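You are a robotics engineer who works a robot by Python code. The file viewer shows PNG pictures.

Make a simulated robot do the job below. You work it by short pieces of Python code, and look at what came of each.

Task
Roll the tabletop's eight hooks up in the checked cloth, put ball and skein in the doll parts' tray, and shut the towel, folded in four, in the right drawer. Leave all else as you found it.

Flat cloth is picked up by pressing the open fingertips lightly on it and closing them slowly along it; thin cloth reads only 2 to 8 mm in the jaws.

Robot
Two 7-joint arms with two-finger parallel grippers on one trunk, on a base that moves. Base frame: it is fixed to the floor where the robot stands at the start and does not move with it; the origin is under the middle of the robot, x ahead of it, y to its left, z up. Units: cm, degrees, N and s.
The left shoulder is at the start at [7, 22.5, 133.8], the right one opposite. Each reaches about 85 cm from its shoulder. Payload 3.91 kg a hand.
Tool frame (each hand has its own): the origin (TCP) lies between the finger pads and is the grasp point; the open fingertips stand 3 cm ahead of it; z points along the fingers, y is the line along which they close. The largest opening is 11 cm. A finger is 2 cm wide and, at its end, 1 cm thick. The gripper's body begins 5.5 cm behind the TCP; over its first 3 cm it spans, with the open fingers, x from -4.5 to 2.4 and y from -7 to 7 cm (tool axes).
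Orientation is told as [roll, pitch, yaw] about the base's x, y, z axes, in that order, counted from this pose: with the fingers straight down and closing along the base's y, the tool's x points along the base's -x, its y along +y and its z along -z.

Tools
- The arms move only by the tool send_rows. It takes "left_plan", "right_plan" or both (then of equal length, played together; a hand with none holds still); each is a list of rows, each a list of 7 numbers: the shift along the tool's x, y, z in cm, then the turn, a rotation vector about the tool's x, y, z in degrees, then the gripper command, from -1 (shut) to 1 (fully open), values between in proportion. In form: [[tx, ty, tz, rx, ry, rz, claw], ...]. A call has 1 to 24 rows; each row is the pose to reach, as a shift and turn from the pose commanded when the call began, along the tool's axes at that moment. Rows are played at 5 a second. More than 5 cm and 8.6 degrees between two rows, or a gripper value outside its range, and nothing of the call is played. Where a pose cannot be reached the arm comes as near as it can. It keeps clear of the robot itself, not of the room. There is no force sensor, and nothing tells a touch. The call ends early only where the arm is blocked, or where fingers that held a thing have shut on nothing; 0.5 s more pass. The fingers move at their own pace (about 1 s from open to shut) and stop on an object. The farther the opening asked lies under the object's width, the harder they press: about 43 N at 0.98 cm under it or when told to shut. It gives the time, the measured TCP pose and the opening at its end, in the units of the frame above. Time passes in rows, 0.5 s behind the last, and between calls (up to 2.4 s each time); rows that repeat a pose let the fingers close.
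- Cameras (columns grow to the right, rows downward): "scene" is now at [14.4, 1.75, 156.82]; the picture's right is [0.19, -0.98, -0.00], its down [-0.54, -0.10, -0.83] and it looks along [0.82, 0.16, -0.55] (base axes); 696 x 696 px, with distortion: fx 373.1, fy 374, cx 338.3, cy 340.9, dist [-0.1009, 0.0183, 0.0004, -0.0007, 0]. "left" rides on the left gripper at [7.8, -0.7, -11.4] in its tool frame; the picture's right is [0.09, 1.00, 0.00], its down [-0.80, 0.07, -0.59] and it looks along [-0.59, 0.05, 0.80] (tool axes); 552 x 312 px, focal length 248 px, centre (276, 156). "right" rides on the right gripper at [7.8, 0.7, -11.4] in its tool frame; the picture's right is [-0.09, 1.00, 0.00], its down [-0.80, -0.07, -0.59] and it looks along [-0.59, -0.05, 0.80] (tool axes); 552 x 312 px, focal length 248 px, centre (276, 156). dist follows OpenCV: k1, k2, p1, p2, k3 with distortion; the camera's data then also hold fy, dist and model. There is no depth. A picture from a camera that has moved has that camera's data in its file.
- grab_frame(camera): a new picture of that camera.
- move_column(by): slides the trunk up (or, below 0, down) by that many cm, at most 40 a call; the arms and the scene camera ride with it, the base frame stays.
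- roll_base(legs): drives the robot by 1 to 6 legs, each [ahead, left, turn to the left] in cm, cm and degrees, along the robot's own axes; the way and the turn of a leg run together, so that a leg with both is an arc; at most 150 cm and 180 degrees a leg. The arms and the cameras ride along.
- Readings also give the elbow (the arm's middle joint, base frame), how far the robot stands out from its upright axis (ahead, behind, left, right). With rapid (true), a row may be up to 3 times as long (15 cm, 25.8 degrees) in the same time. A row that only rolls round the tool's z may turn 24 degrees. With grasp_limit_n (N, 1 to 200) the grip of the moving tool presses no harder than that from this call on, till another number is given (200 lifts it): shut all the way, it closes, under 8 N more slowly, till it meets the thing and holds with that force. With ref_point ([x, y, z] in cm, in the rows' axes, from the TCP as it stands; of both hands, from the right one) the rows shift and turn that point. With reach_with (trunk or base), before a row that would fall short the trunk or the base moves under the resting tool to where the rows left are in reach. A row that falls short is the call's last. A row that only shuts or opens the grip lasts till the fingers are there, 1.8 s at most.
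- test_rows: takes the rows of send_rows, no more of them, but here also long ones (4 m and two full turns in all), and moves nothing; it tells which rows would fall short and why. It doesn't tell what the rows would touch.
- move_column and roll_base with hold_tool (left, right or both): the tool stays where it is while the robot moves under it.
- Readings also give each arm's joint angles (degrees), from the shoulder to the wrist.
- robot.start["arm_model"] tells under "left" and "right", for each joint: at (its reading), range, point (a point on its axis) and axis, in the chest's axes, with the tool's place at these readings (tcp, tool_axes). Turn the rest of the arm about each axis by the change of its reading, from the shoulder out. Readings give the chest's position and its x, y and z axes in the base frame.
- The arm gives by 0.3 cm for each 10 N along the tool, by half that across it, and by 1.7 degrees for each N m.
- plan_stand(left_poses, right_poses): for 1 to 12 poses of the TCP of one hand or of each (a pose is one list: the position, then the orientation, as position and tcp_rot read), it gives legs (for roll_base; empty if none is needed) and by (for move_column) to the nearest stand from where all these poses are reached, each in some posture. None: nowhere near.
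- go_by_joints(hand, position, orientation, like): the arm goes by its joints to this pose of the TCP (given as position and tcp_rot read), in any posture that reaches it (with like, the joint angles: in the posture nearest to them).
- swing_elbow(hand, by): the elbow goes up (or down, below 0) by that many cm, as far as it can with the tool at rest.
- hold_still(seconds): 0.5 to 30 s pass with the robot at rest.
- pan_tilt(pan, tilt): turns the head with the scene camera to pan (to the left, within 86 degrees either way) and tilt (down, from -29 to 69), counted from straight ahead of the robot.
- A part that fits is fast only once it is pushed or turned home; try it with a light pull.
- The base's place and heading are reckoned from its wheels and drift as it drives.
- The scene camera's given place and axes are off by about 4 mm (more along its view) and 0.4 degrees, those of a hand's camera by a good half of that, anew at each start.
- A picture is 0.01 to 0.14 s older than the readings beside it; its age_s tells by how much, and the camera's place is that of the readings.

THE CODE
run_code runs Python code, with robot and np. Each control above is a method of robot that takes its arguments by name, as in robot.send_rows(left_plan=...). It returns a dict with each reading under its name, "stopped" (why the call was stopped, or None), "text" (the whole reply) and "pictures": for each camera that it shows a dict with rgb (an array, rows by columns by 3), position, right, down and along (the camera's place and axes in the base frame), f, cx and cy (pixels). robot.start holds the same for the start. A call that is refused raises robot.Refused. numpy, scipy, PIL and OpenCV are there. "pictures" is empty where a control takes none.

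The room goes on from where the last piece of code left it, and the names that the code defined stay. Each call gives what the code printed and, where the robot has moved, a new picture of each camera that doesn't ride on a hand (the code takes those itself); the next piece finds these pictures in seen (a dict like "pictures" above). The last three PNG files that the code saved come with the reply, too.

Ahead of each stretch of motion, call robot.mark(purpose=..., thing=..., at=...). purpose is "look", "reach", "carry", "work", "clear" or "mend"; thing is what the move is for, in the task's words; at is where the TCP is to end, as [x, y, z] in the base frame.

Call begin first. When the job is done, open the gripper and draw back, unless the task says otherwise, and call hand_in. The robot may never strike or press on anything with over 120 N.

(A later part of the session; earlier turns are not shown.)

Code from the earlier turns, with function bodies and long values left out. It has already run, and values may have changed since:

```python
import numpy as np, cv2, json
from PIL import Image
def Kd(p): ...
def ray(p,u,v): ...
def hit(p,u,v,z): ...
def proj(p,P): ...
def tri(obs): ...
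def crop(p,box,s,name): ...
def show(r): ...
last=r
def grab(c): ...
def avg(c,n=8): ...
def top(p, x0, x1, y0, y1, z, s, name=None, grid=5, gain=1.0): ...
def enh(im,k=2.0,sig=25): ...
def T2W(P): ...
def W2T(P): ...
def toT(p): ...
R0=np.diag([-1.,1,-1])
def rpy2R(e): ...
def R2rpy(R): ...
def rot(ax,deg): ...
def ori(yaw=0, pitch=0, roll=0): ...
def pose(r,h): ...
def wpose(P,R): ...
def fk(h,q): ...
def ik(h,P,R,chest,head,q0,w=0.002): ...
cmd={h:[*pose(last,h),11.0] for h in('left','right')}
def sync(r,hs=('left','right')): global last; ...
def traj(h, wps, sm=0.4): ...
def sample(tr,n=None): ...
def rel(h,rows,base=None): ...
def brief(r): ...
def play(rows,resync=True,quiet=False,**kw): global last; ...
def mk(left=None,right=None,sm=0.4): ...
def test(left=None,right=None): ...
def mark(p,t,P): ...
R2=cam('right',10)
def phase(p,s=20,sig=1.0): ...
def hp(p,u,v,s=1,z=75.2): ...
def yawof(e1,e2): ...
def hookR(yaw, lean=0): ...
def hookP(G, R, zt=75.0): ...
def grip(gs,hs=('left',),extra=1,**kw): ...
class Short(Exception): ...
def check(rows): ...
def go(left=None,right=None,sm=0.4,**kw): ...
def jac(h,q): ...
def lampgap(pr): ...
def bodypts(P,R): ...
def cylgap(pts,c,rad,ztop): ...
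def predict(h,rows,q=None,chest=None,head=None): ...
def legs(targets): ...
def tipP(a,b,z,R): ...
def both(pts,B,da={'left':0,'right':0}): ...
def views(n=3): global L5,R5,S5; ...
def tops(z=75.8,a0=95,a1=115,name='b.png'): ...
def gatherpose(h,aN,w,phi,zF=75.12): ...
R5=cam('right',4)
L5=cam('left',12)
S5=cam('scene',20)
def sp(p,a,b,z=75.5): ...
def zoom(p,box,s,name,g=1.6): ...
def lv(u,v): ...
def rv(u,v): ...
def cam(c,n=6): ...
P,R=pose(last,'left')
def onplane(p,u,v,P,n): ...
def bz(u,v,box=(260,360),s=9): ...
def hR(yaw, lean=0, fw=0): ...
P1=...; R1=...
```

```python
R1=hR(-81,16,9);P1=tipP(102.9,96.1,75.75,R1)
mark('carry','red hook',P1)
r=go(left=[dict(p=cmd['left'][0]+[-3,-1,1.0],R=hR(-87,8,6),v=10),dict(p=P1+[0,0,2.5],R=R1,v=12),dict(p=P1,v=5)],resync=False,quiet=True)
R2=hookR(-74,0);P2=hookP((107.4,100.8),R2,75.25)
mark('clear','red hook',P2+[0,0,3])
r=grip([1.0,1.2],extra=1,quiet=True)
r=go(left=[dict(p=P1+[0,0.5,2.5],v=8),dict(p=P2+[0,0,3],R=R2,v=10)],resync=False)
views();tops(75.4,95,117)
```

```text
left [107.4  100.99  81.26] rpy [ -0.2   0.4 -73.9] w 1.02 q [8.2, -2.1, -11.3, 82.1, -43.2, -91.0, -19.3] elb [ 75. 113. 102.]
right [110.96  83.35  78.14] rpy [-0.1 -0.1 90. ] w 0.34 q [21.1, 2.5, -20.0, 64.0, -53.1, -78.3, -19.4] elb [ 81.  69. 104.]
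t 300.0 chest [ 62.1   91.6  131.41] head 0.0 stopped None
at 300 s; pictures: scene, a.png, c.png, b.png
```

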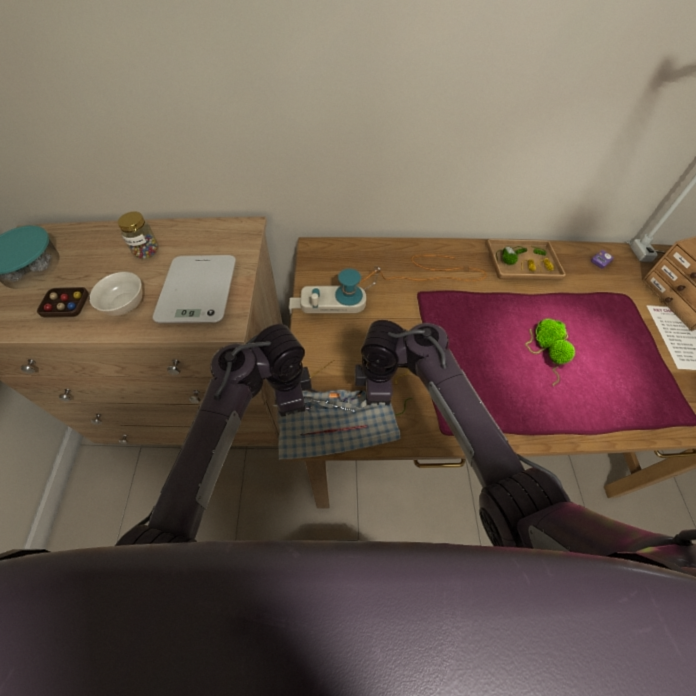

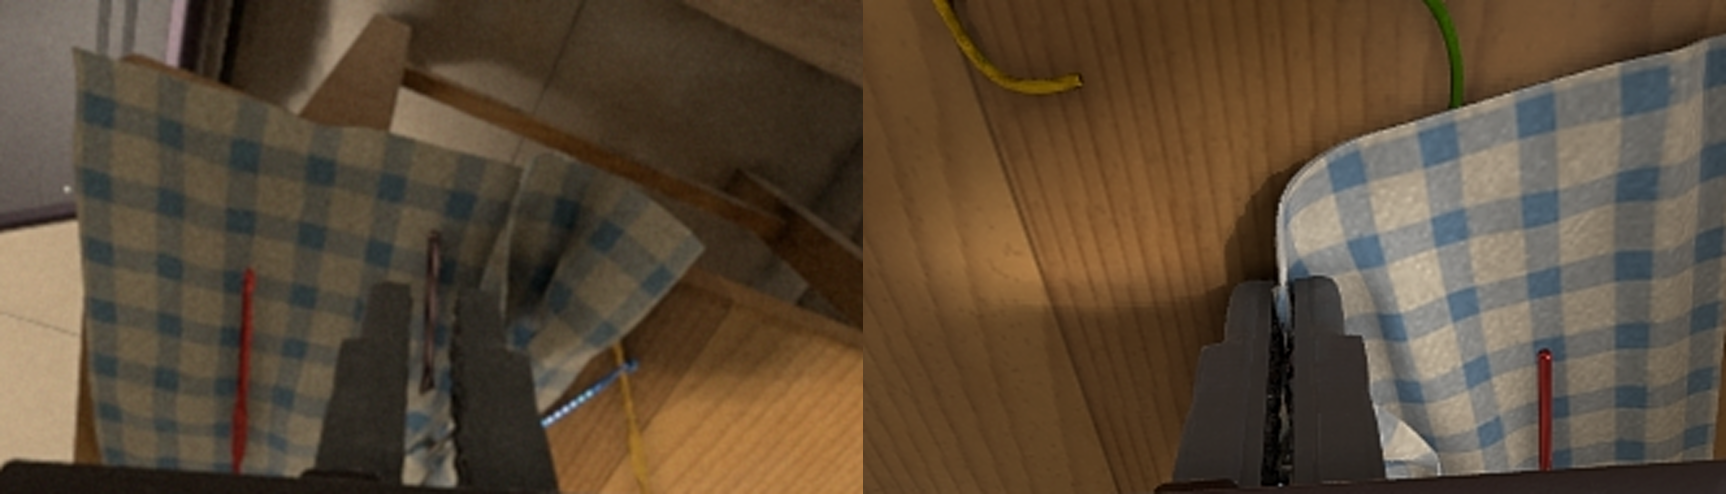

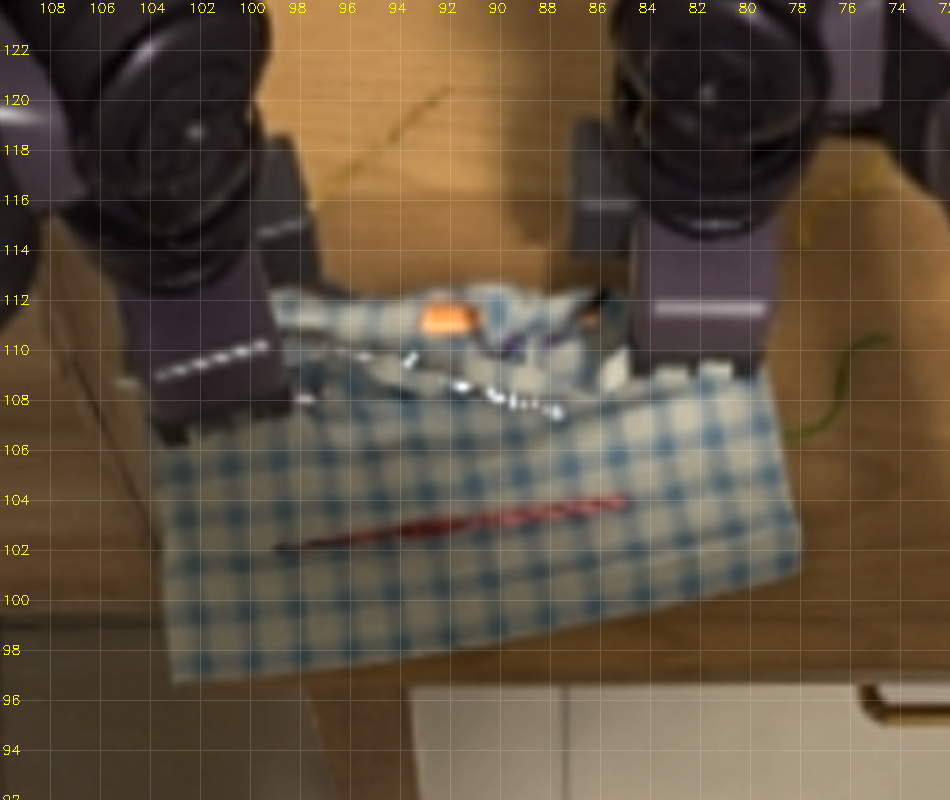

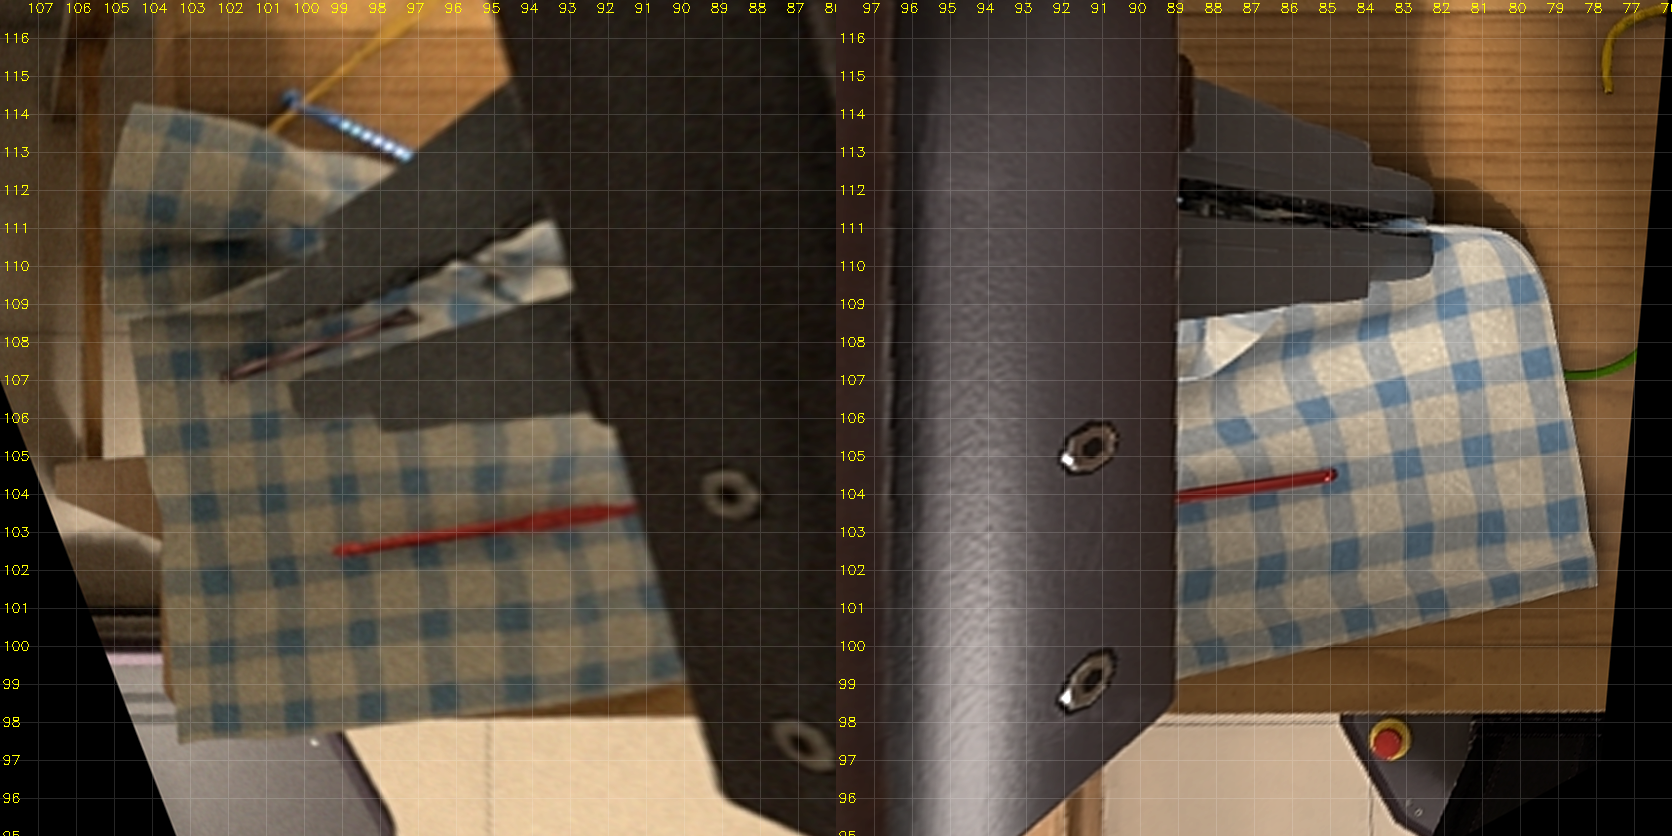

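```python
R2=hookR(-72,0);P2=np.array([107.5,100.7,78.17])
mark('reach','grey hook',P2)
r=go(left=[dict(p=P2,R=R2,v=5)],resync=False,quiet=True)
r=grip([0.5,0],extra=3,grasp_limit_n=50)
w=r['left_width']
if 0.1<w<0.6:
    d=np.array([-0.31,0.95,0.0]);P=P2+5*d+[0,0,0.6]
    mark('mend','grey hook',P)
    r=go(left=[dict(p=P2+0.7*d+[0,0,0.3],v=2),dict(p=P,v=3)],resync=False)
views();tops(75.6,95,117)
```

```text
left [107.49 100.83  78.25] rpy [  0.2   0.5 -71.8] w 0.25 q [9.8, 1.3, -16.4, 76.9, -39.2, -84.6, -16.8] elb [ 76. 114. 102.]
right [110.96  83.35  78.14] rpy [-0.1 -0.1 90. ] w 0.34 q [21.1, 2.5, -20.0, 64.0, -53.1, -78.3, -19.4] elb [ 81.  69. 104.]
t 303.4 chest [ 62.08  91.61 131.41] head 0.0 stopped None
left [105.9  105.59  78.79] rpy [ -0.2   0.5 -71.9] w 0.25 q [4.5, 2.0, -7.8, 83.3, -44.3, -86.8, -20.0] elb [ 73. 115. 102.]
right [110.97  83.43  78.27] rpy [-0.1 -0.2 90. ] w 0.34 q [21.2, 2.3, -19.8, 64.0, -53.3, -78.4, -19.4] elb [ 81.  69. 104.]
t 306.2 chest [ 62.03  91.66 131.41] head -0.1 stopped None
at 307 s; pictures: scene, a.png, c.png, b.png
```

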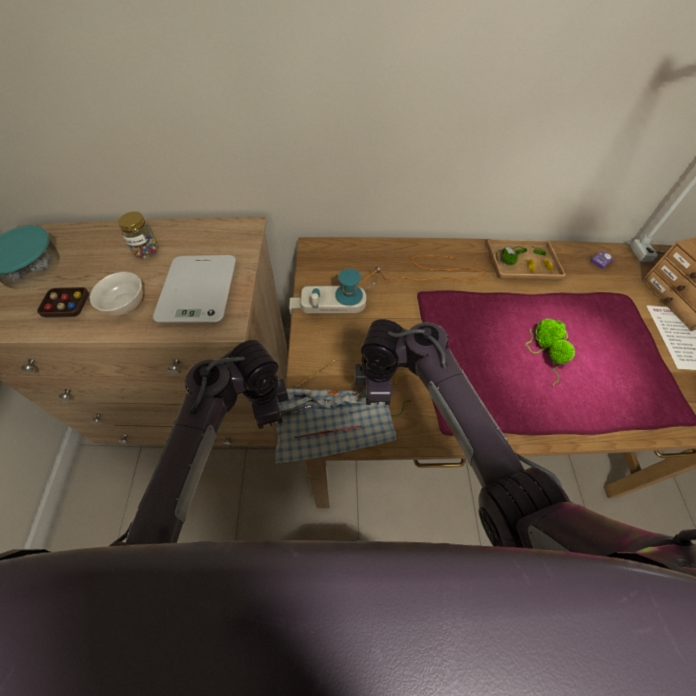

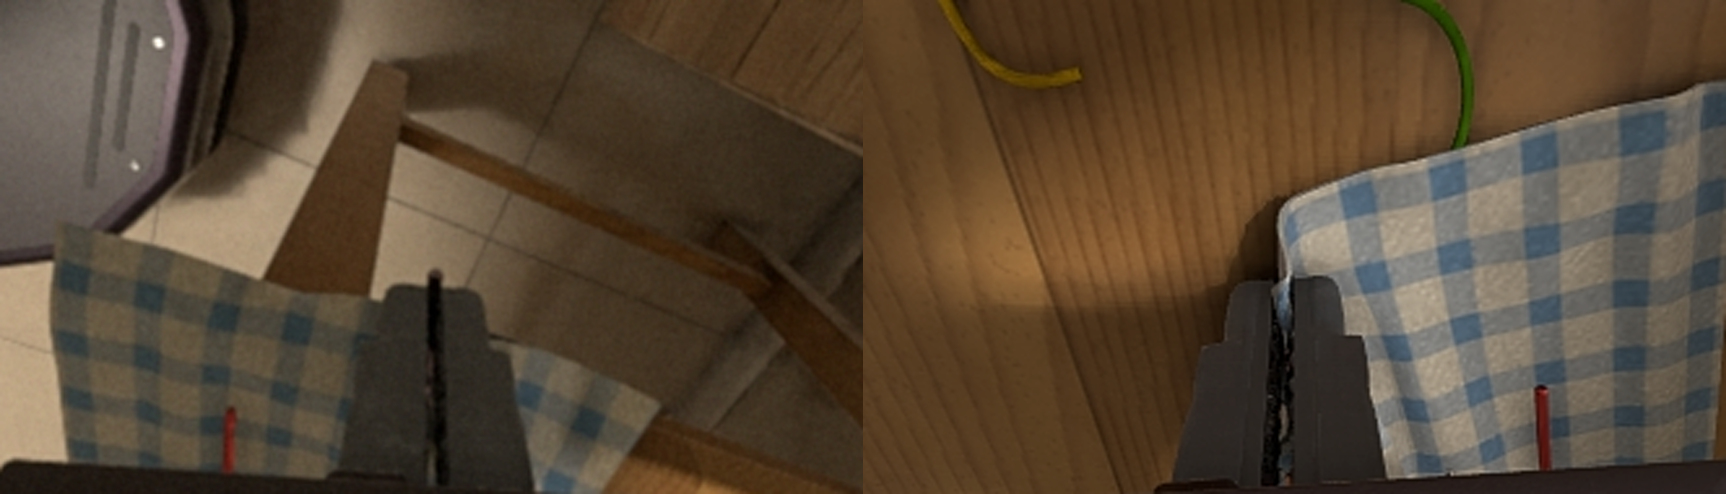

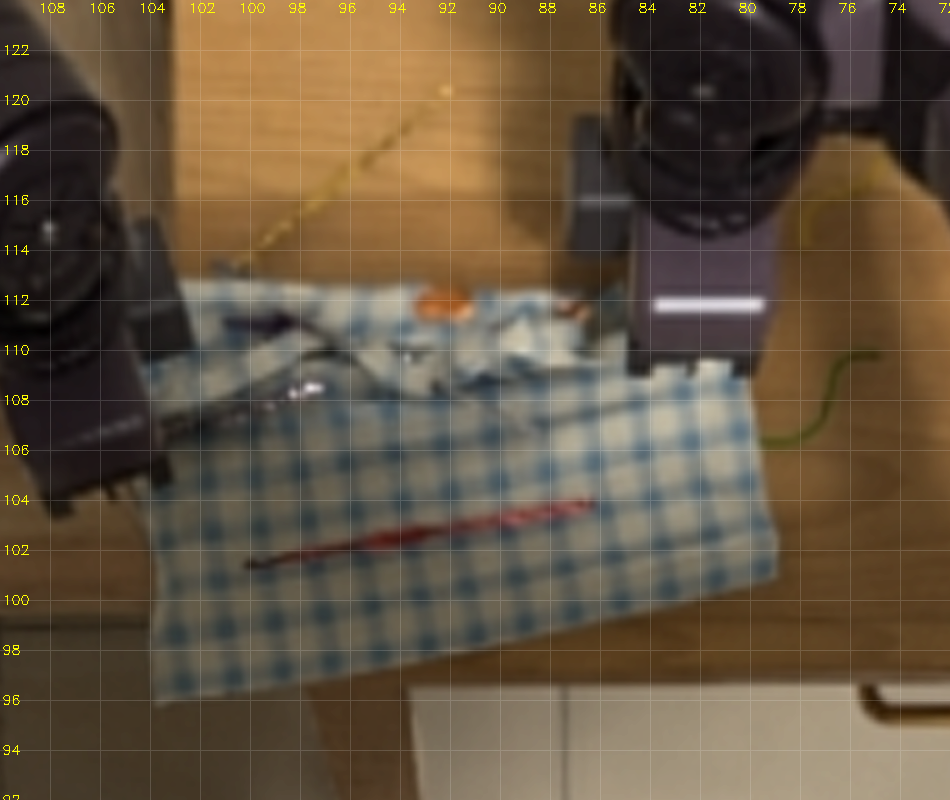

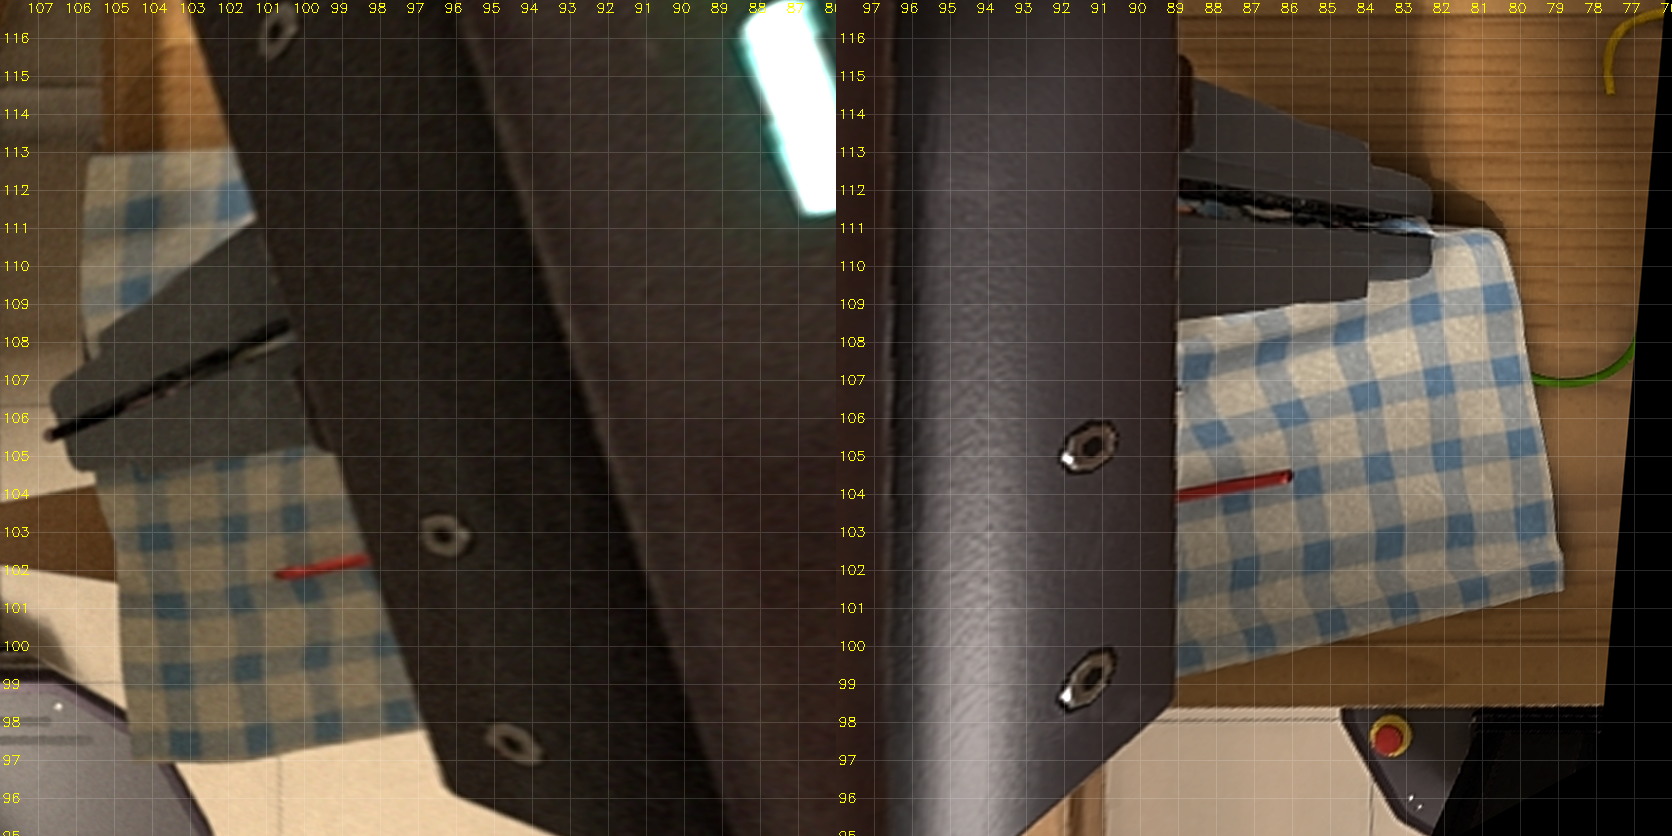

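```python
d=np.array([-0.31,0.95,0.0]);P=cmd['left'][0]+6.5*d+[0,0,0.8]
mark('mend','grey hook',P)
r=go(left=[dict(p=P,v=3)],resync=False)
views();zoom(S5,(250,360,400,470),8,'b.png',1.5)
```

```text
left [103.89 111.83  79.63] rpy [ -0.2   0.5 -71.9] w 0.25 q [-0.8, 1.2, 4.2, 89.9, -50.6, -88.9, -25.5] elb [ 70. 115. 101.]
right [110.98  83.43  78.27] rpy [-0.1 -0.2 90.1] w 0.34 q [21.2, 2.4, -19.8, 63.9, -53.3, -78.4, -19.4] elb [ 81.  69. 104.]
t 310.4 chest [ 62.01  91.67 131.41] head 0.0 stopped None
at 311 s; pictures: scene, a.png, c.png, b.png
```

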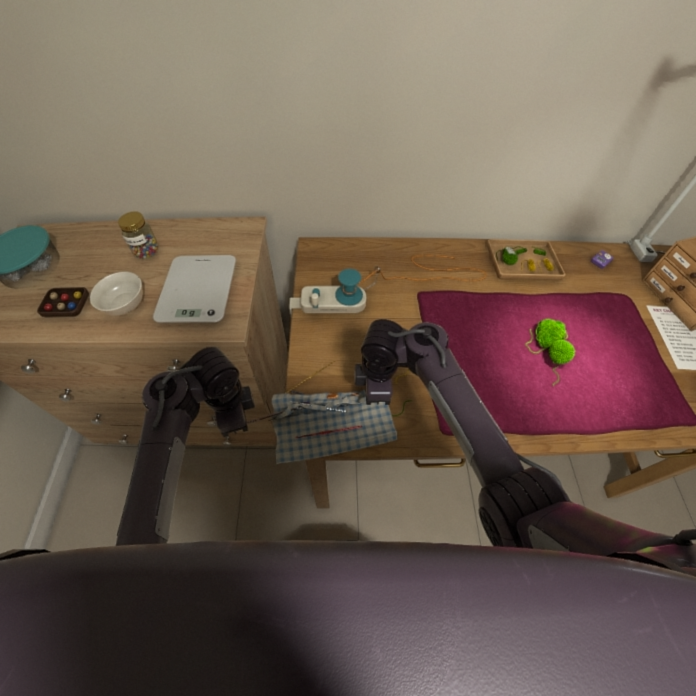

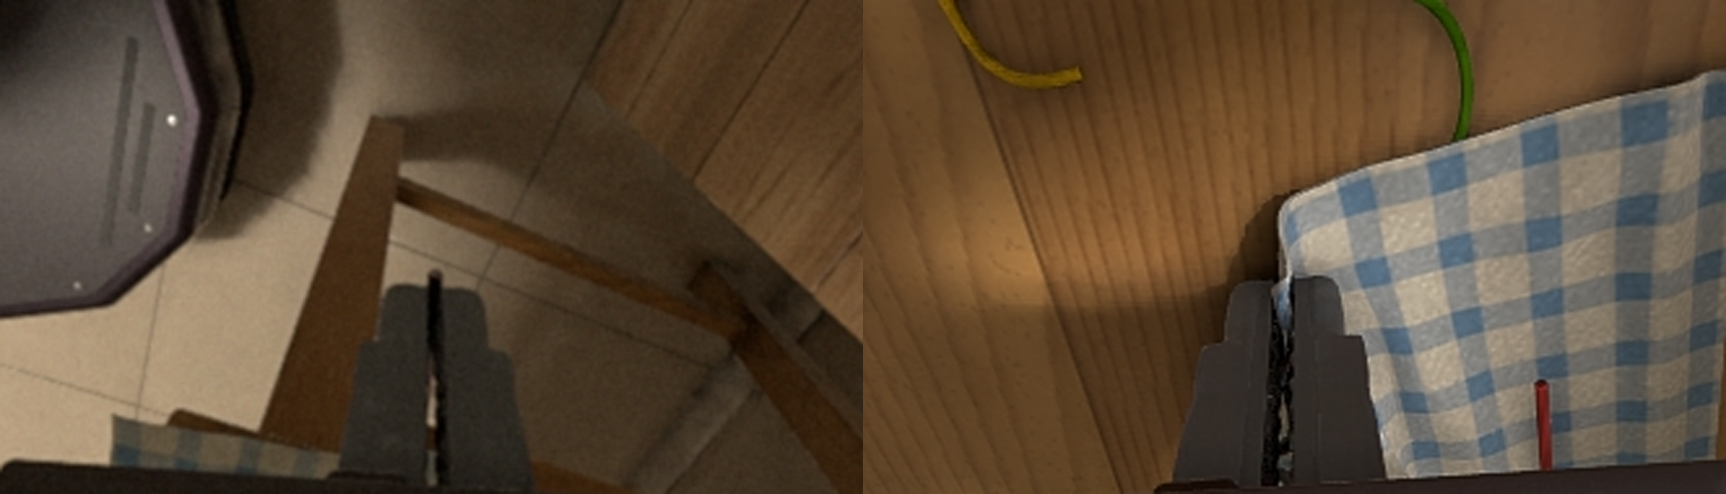

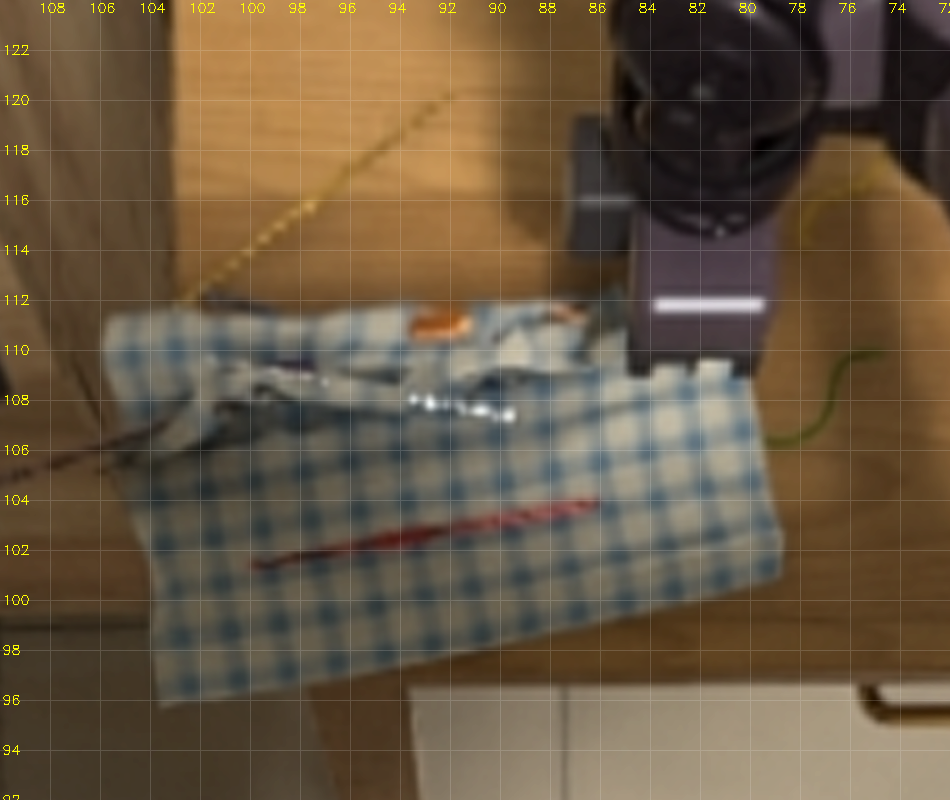

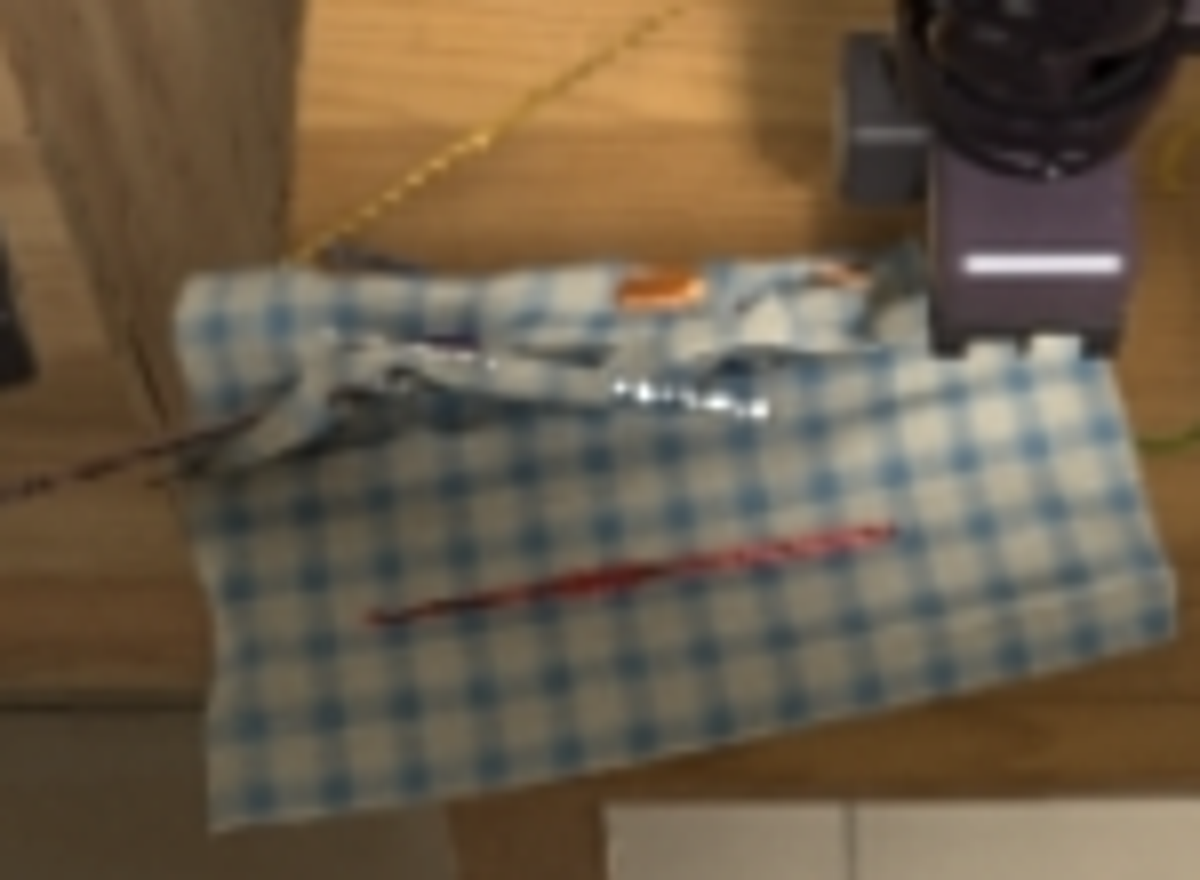

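```python
d=np.array([-0.15,0.99,0.0]);P=cmd['left'][0]+4.5*d+[0,0,0.5]
mark('mend','grey hook',P)
r=go(left=[dict(p=P,v=3)],resync=False)
views();zoom(S5,(230,360,400,470),8,'b.png',1.5)
```

```text
left [103.19 116.29  80.15] rpy [ -0.2   0.5 -71.9] w 0.25 q [-1.7, 0.0, 13.0, 91.6, -54.4, -90.0, -30.5] elb [ 70. 115. 101.]
right [110.99  83.42  78.27] rpy [-0.1 -0.1 90. ] w 0.34 q [21.2, 2.4, -19.8, 63.9, -53.3, -78.4, -19.4] elb [ 81.  69. 104.]
t 314.0 chest [ 62.01  91.68 131.41] head 0.0 stopped None
at 314 s; pictures: scene, a.png, c.png, b.png
```

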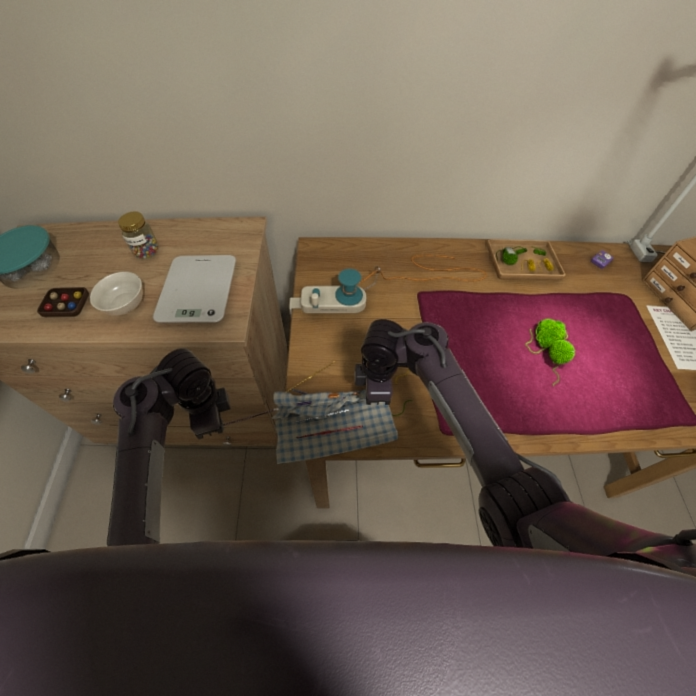

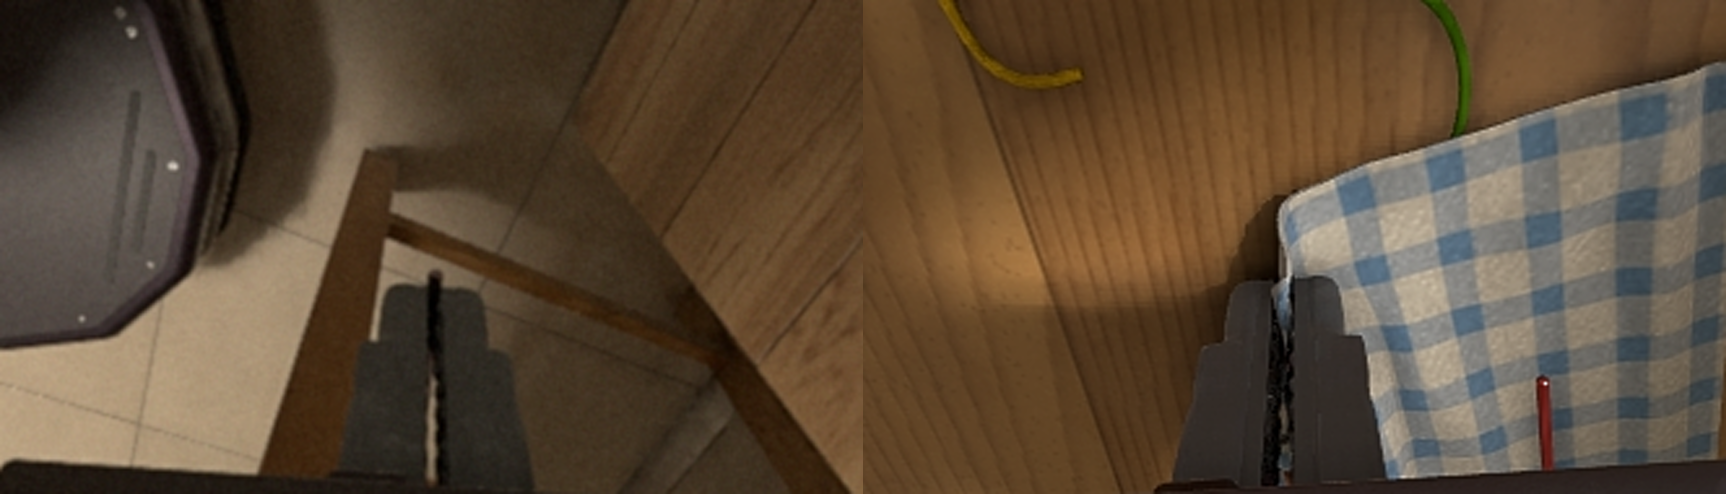

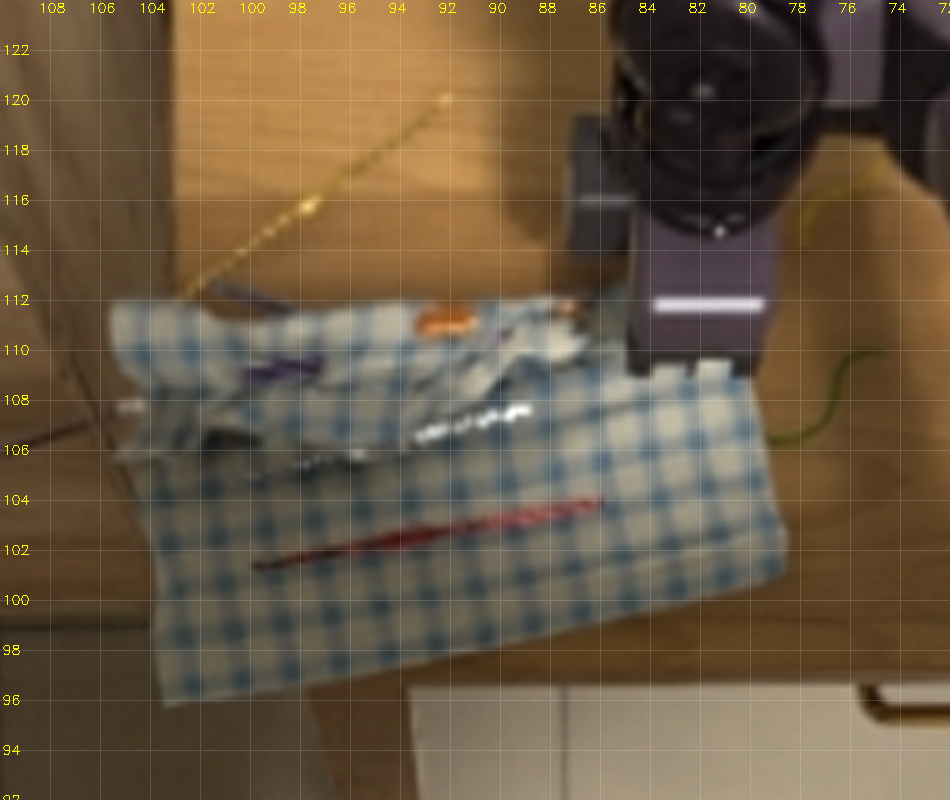

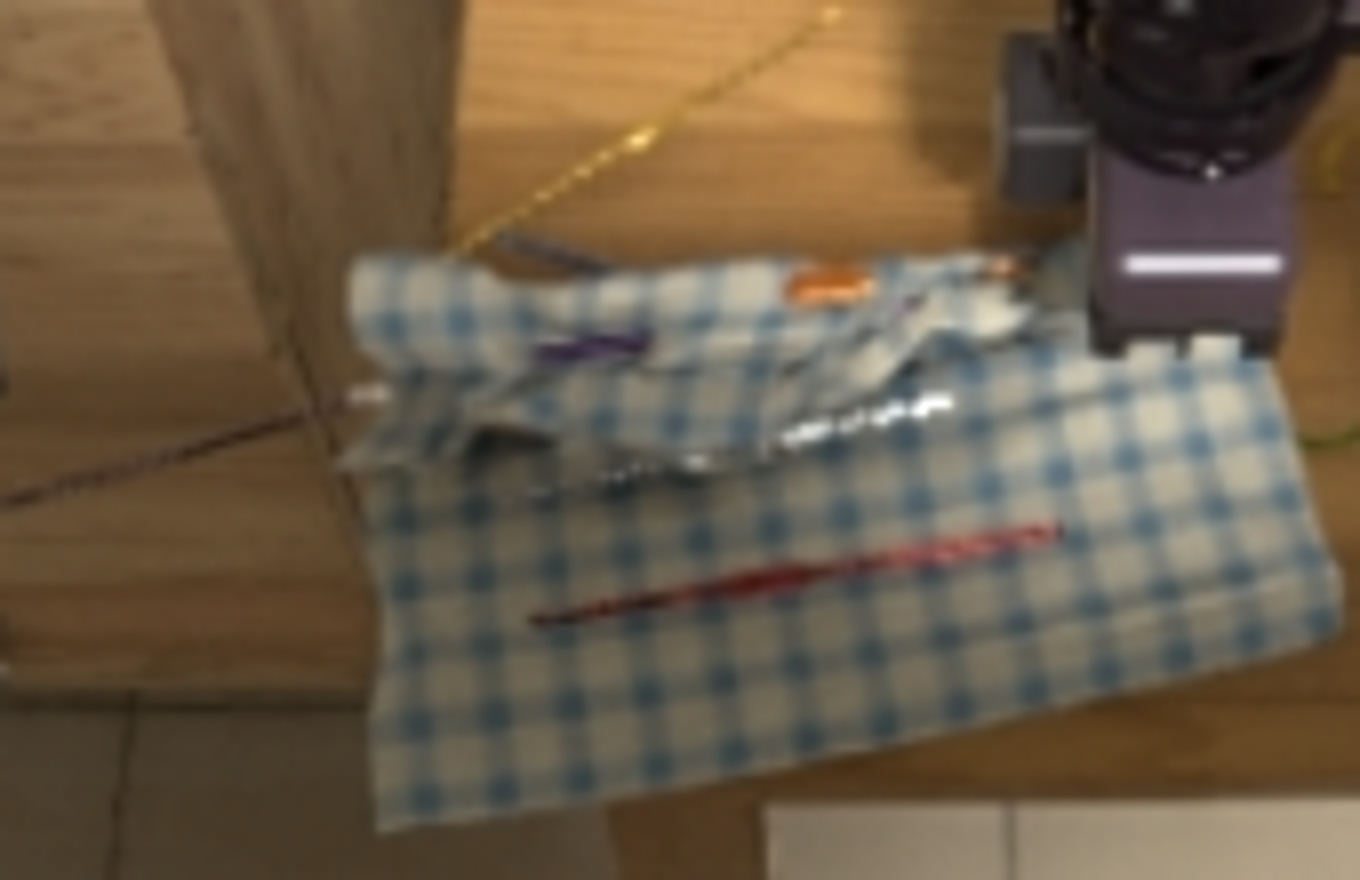

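```python
R1=hR(-80,0,9);P1=tipP(101.4,97.1,75.65,R1)
mark('carry','grey hook',P1)
r=go(left=[dict(p=cmd['left'][0]+[-1.5,-1,2.0],R=hR(-76,0,5),v=10),dict(p=P1+[0,1,2.8],R=R1,v=16),dict(p=P1,v=5)],resync=False,quiet=True)
R2=hR(-77,0,4);P2=tipP(105.6,99.2,75.25,R2)
mark('clear','grey hook',P2+[0,0,3.5])
r=grip([1.0,1.2],extra=1,quiet=True)
r=go(left=[dict(p=P1+[0,0.3,2.8],v=8),dict(p=P2+[0,0,3.5],R=R2,v=10)],resync=False)
views();tops(75.4,95,117)
```

```text
left [105.38  99.37  81.75] rpy [  3.8   0.3 -77. ] w 1.05 q [4.8, 1.7, -18.4, 88.4, -42.0, -88.8, -16.7] elb [ 73. 114. 102.]
right [110.98  83.39  78.26] rpy [-0.1 -0.1 90. ] w 0.34 q [21.2, 2.4, -19.9, 64.0, -53.3, -78.4, -19.4] elb [ 81.  69. 104.]
t 319.9 chest [ 62.03  91.63 131.41] head 0.0 stopped None
at 320 s; pictures: scene, a.png, c.png, b.png
```

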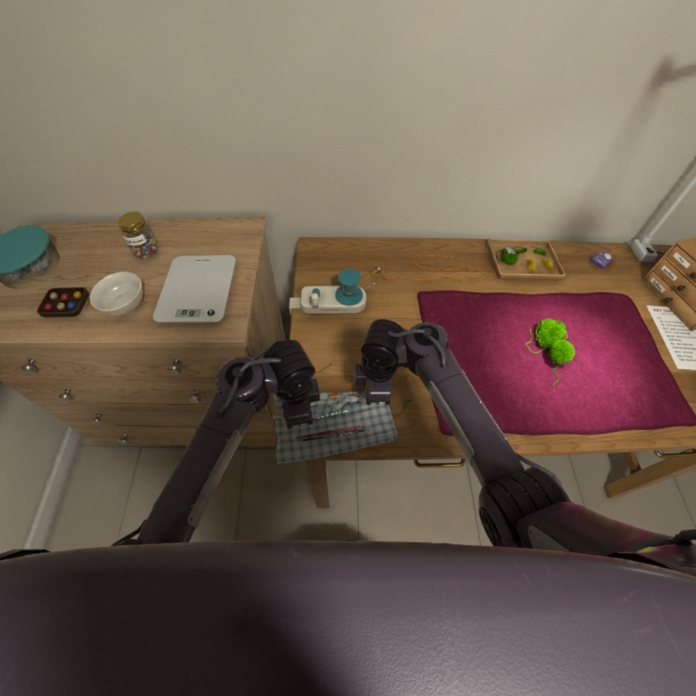

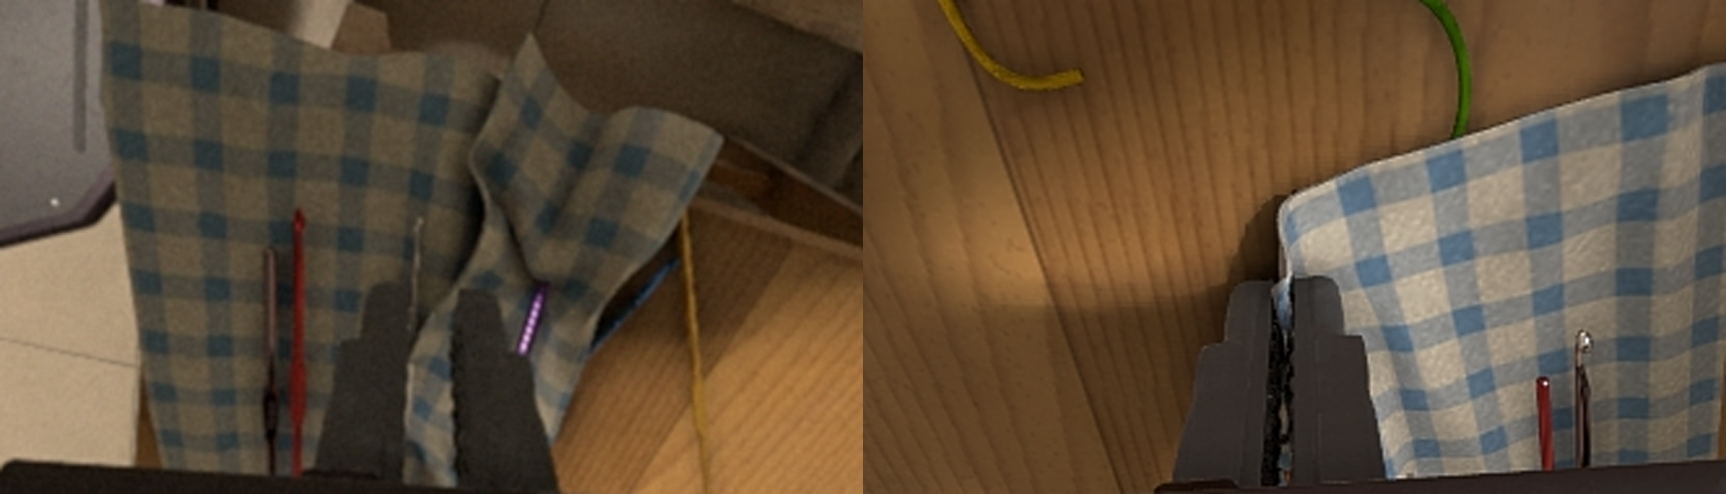

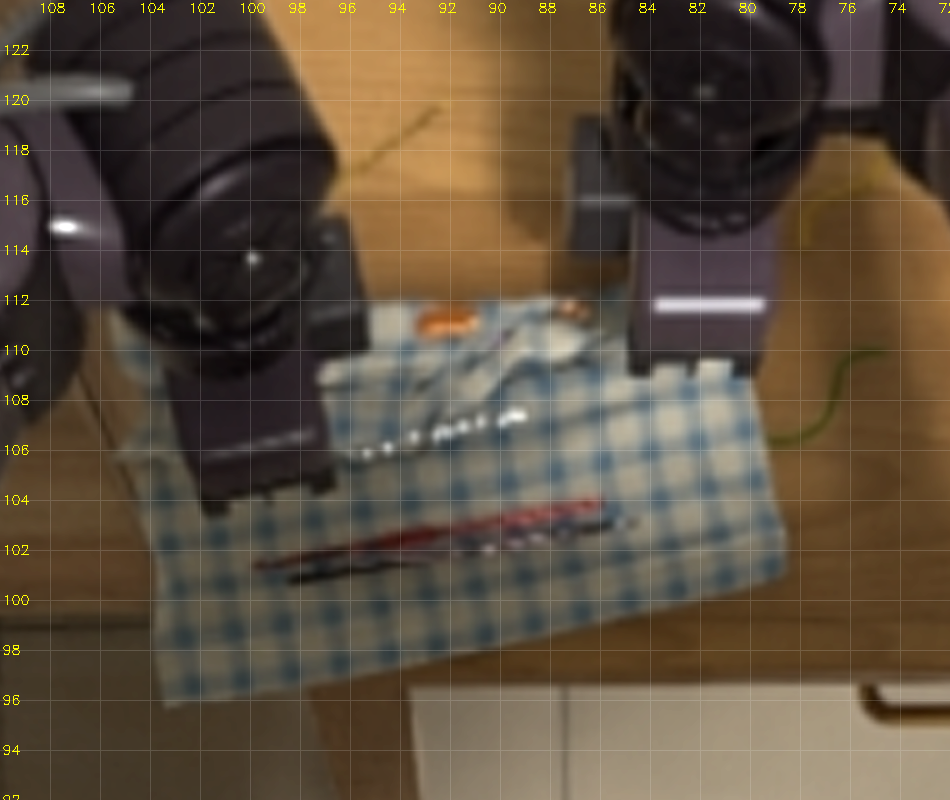

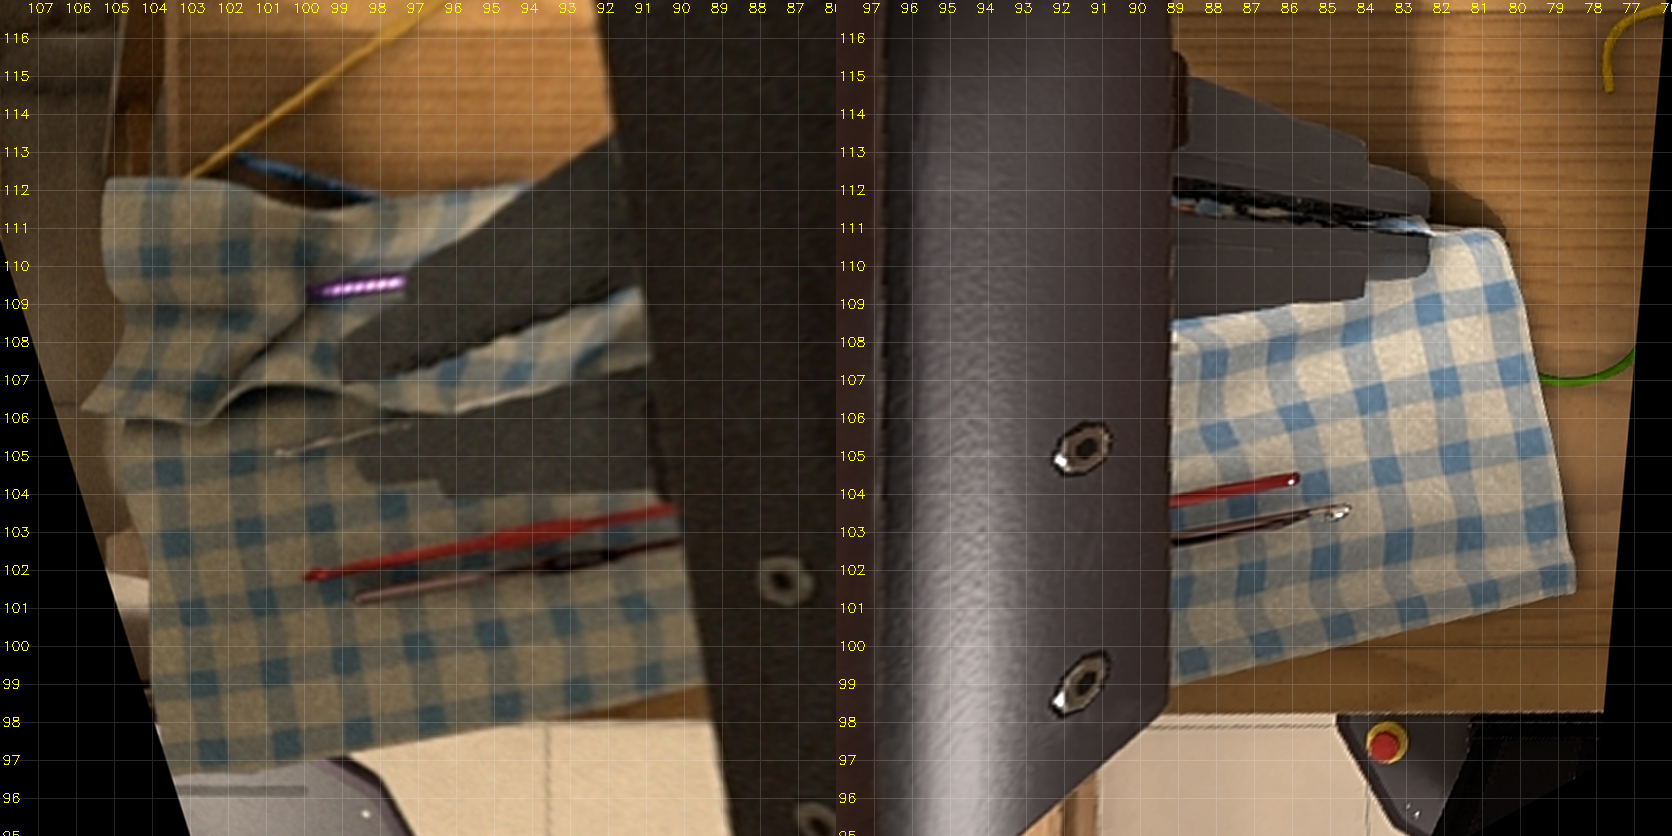

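```python
R2=hR(-78,0,0);P2=np.array([105.3,99.55,78.05])
mark('reach','silver hook',P2)
r=go(left=[dict(p=P2+[-0.2,0,1.5],R=R2,v=6),dict(p=P2,v=4)],resync=False,quiet=True)
r=grip([0.5,0],extra=3,grasp_limit_n=50)
d=np.array([-0.2,0.98,0.0]);P=P2+6*d+[0,0,1.0]
mark('mend','silver hook',P)
r=go(left=[dict(p=P2+0.7*d+[0,0,0.5],v=2),dict(p=P,v=3.5)],resync=False)
views();zoom(S5,(250,360,400,470),8,'b.png',1.5)
```

```text
left [105.34  99.71  78.2 ] rpy [  0.1   0.3 -77.7] w 0.09 q [7.1, 1.6, -18.0, 80.0, -41.4, -84.9, -18.7] elb [ 74. 114. 102.]
right [110.98  83.38  78.27] rpy [-0.1 -0.2 90. ] w 0.34 q [21.2, 2.4, -19.9, 63.9, -53.2, -78.4, -19.4] elb [ 81.  69. 104.]
t 323.3 chest [ 62.    91.62 131.41] head 0.0 stopped None
left [104.   105.61  79.13] rpy [ -0.1   0.3 -77.7] w 0.09 q [1.1, 2.1, -7.1, 87.4, -47.6, -87.5, -23.1] elb [ 71. 115. 102.]
right [110.97  83.4   78.27] rpy [-0.1 -0.1 90.1] w 0.34 q [21.2, 2.4, -19.9, 64.0, -53.3, -78.4, -19.4] elb [ 81.  69. 104.]
t 326.0 chest [ 62.02  91.65 131.41] head 0.0 stopped None
at 326 s; pictures: scene, a.png, c.png, b.png
```

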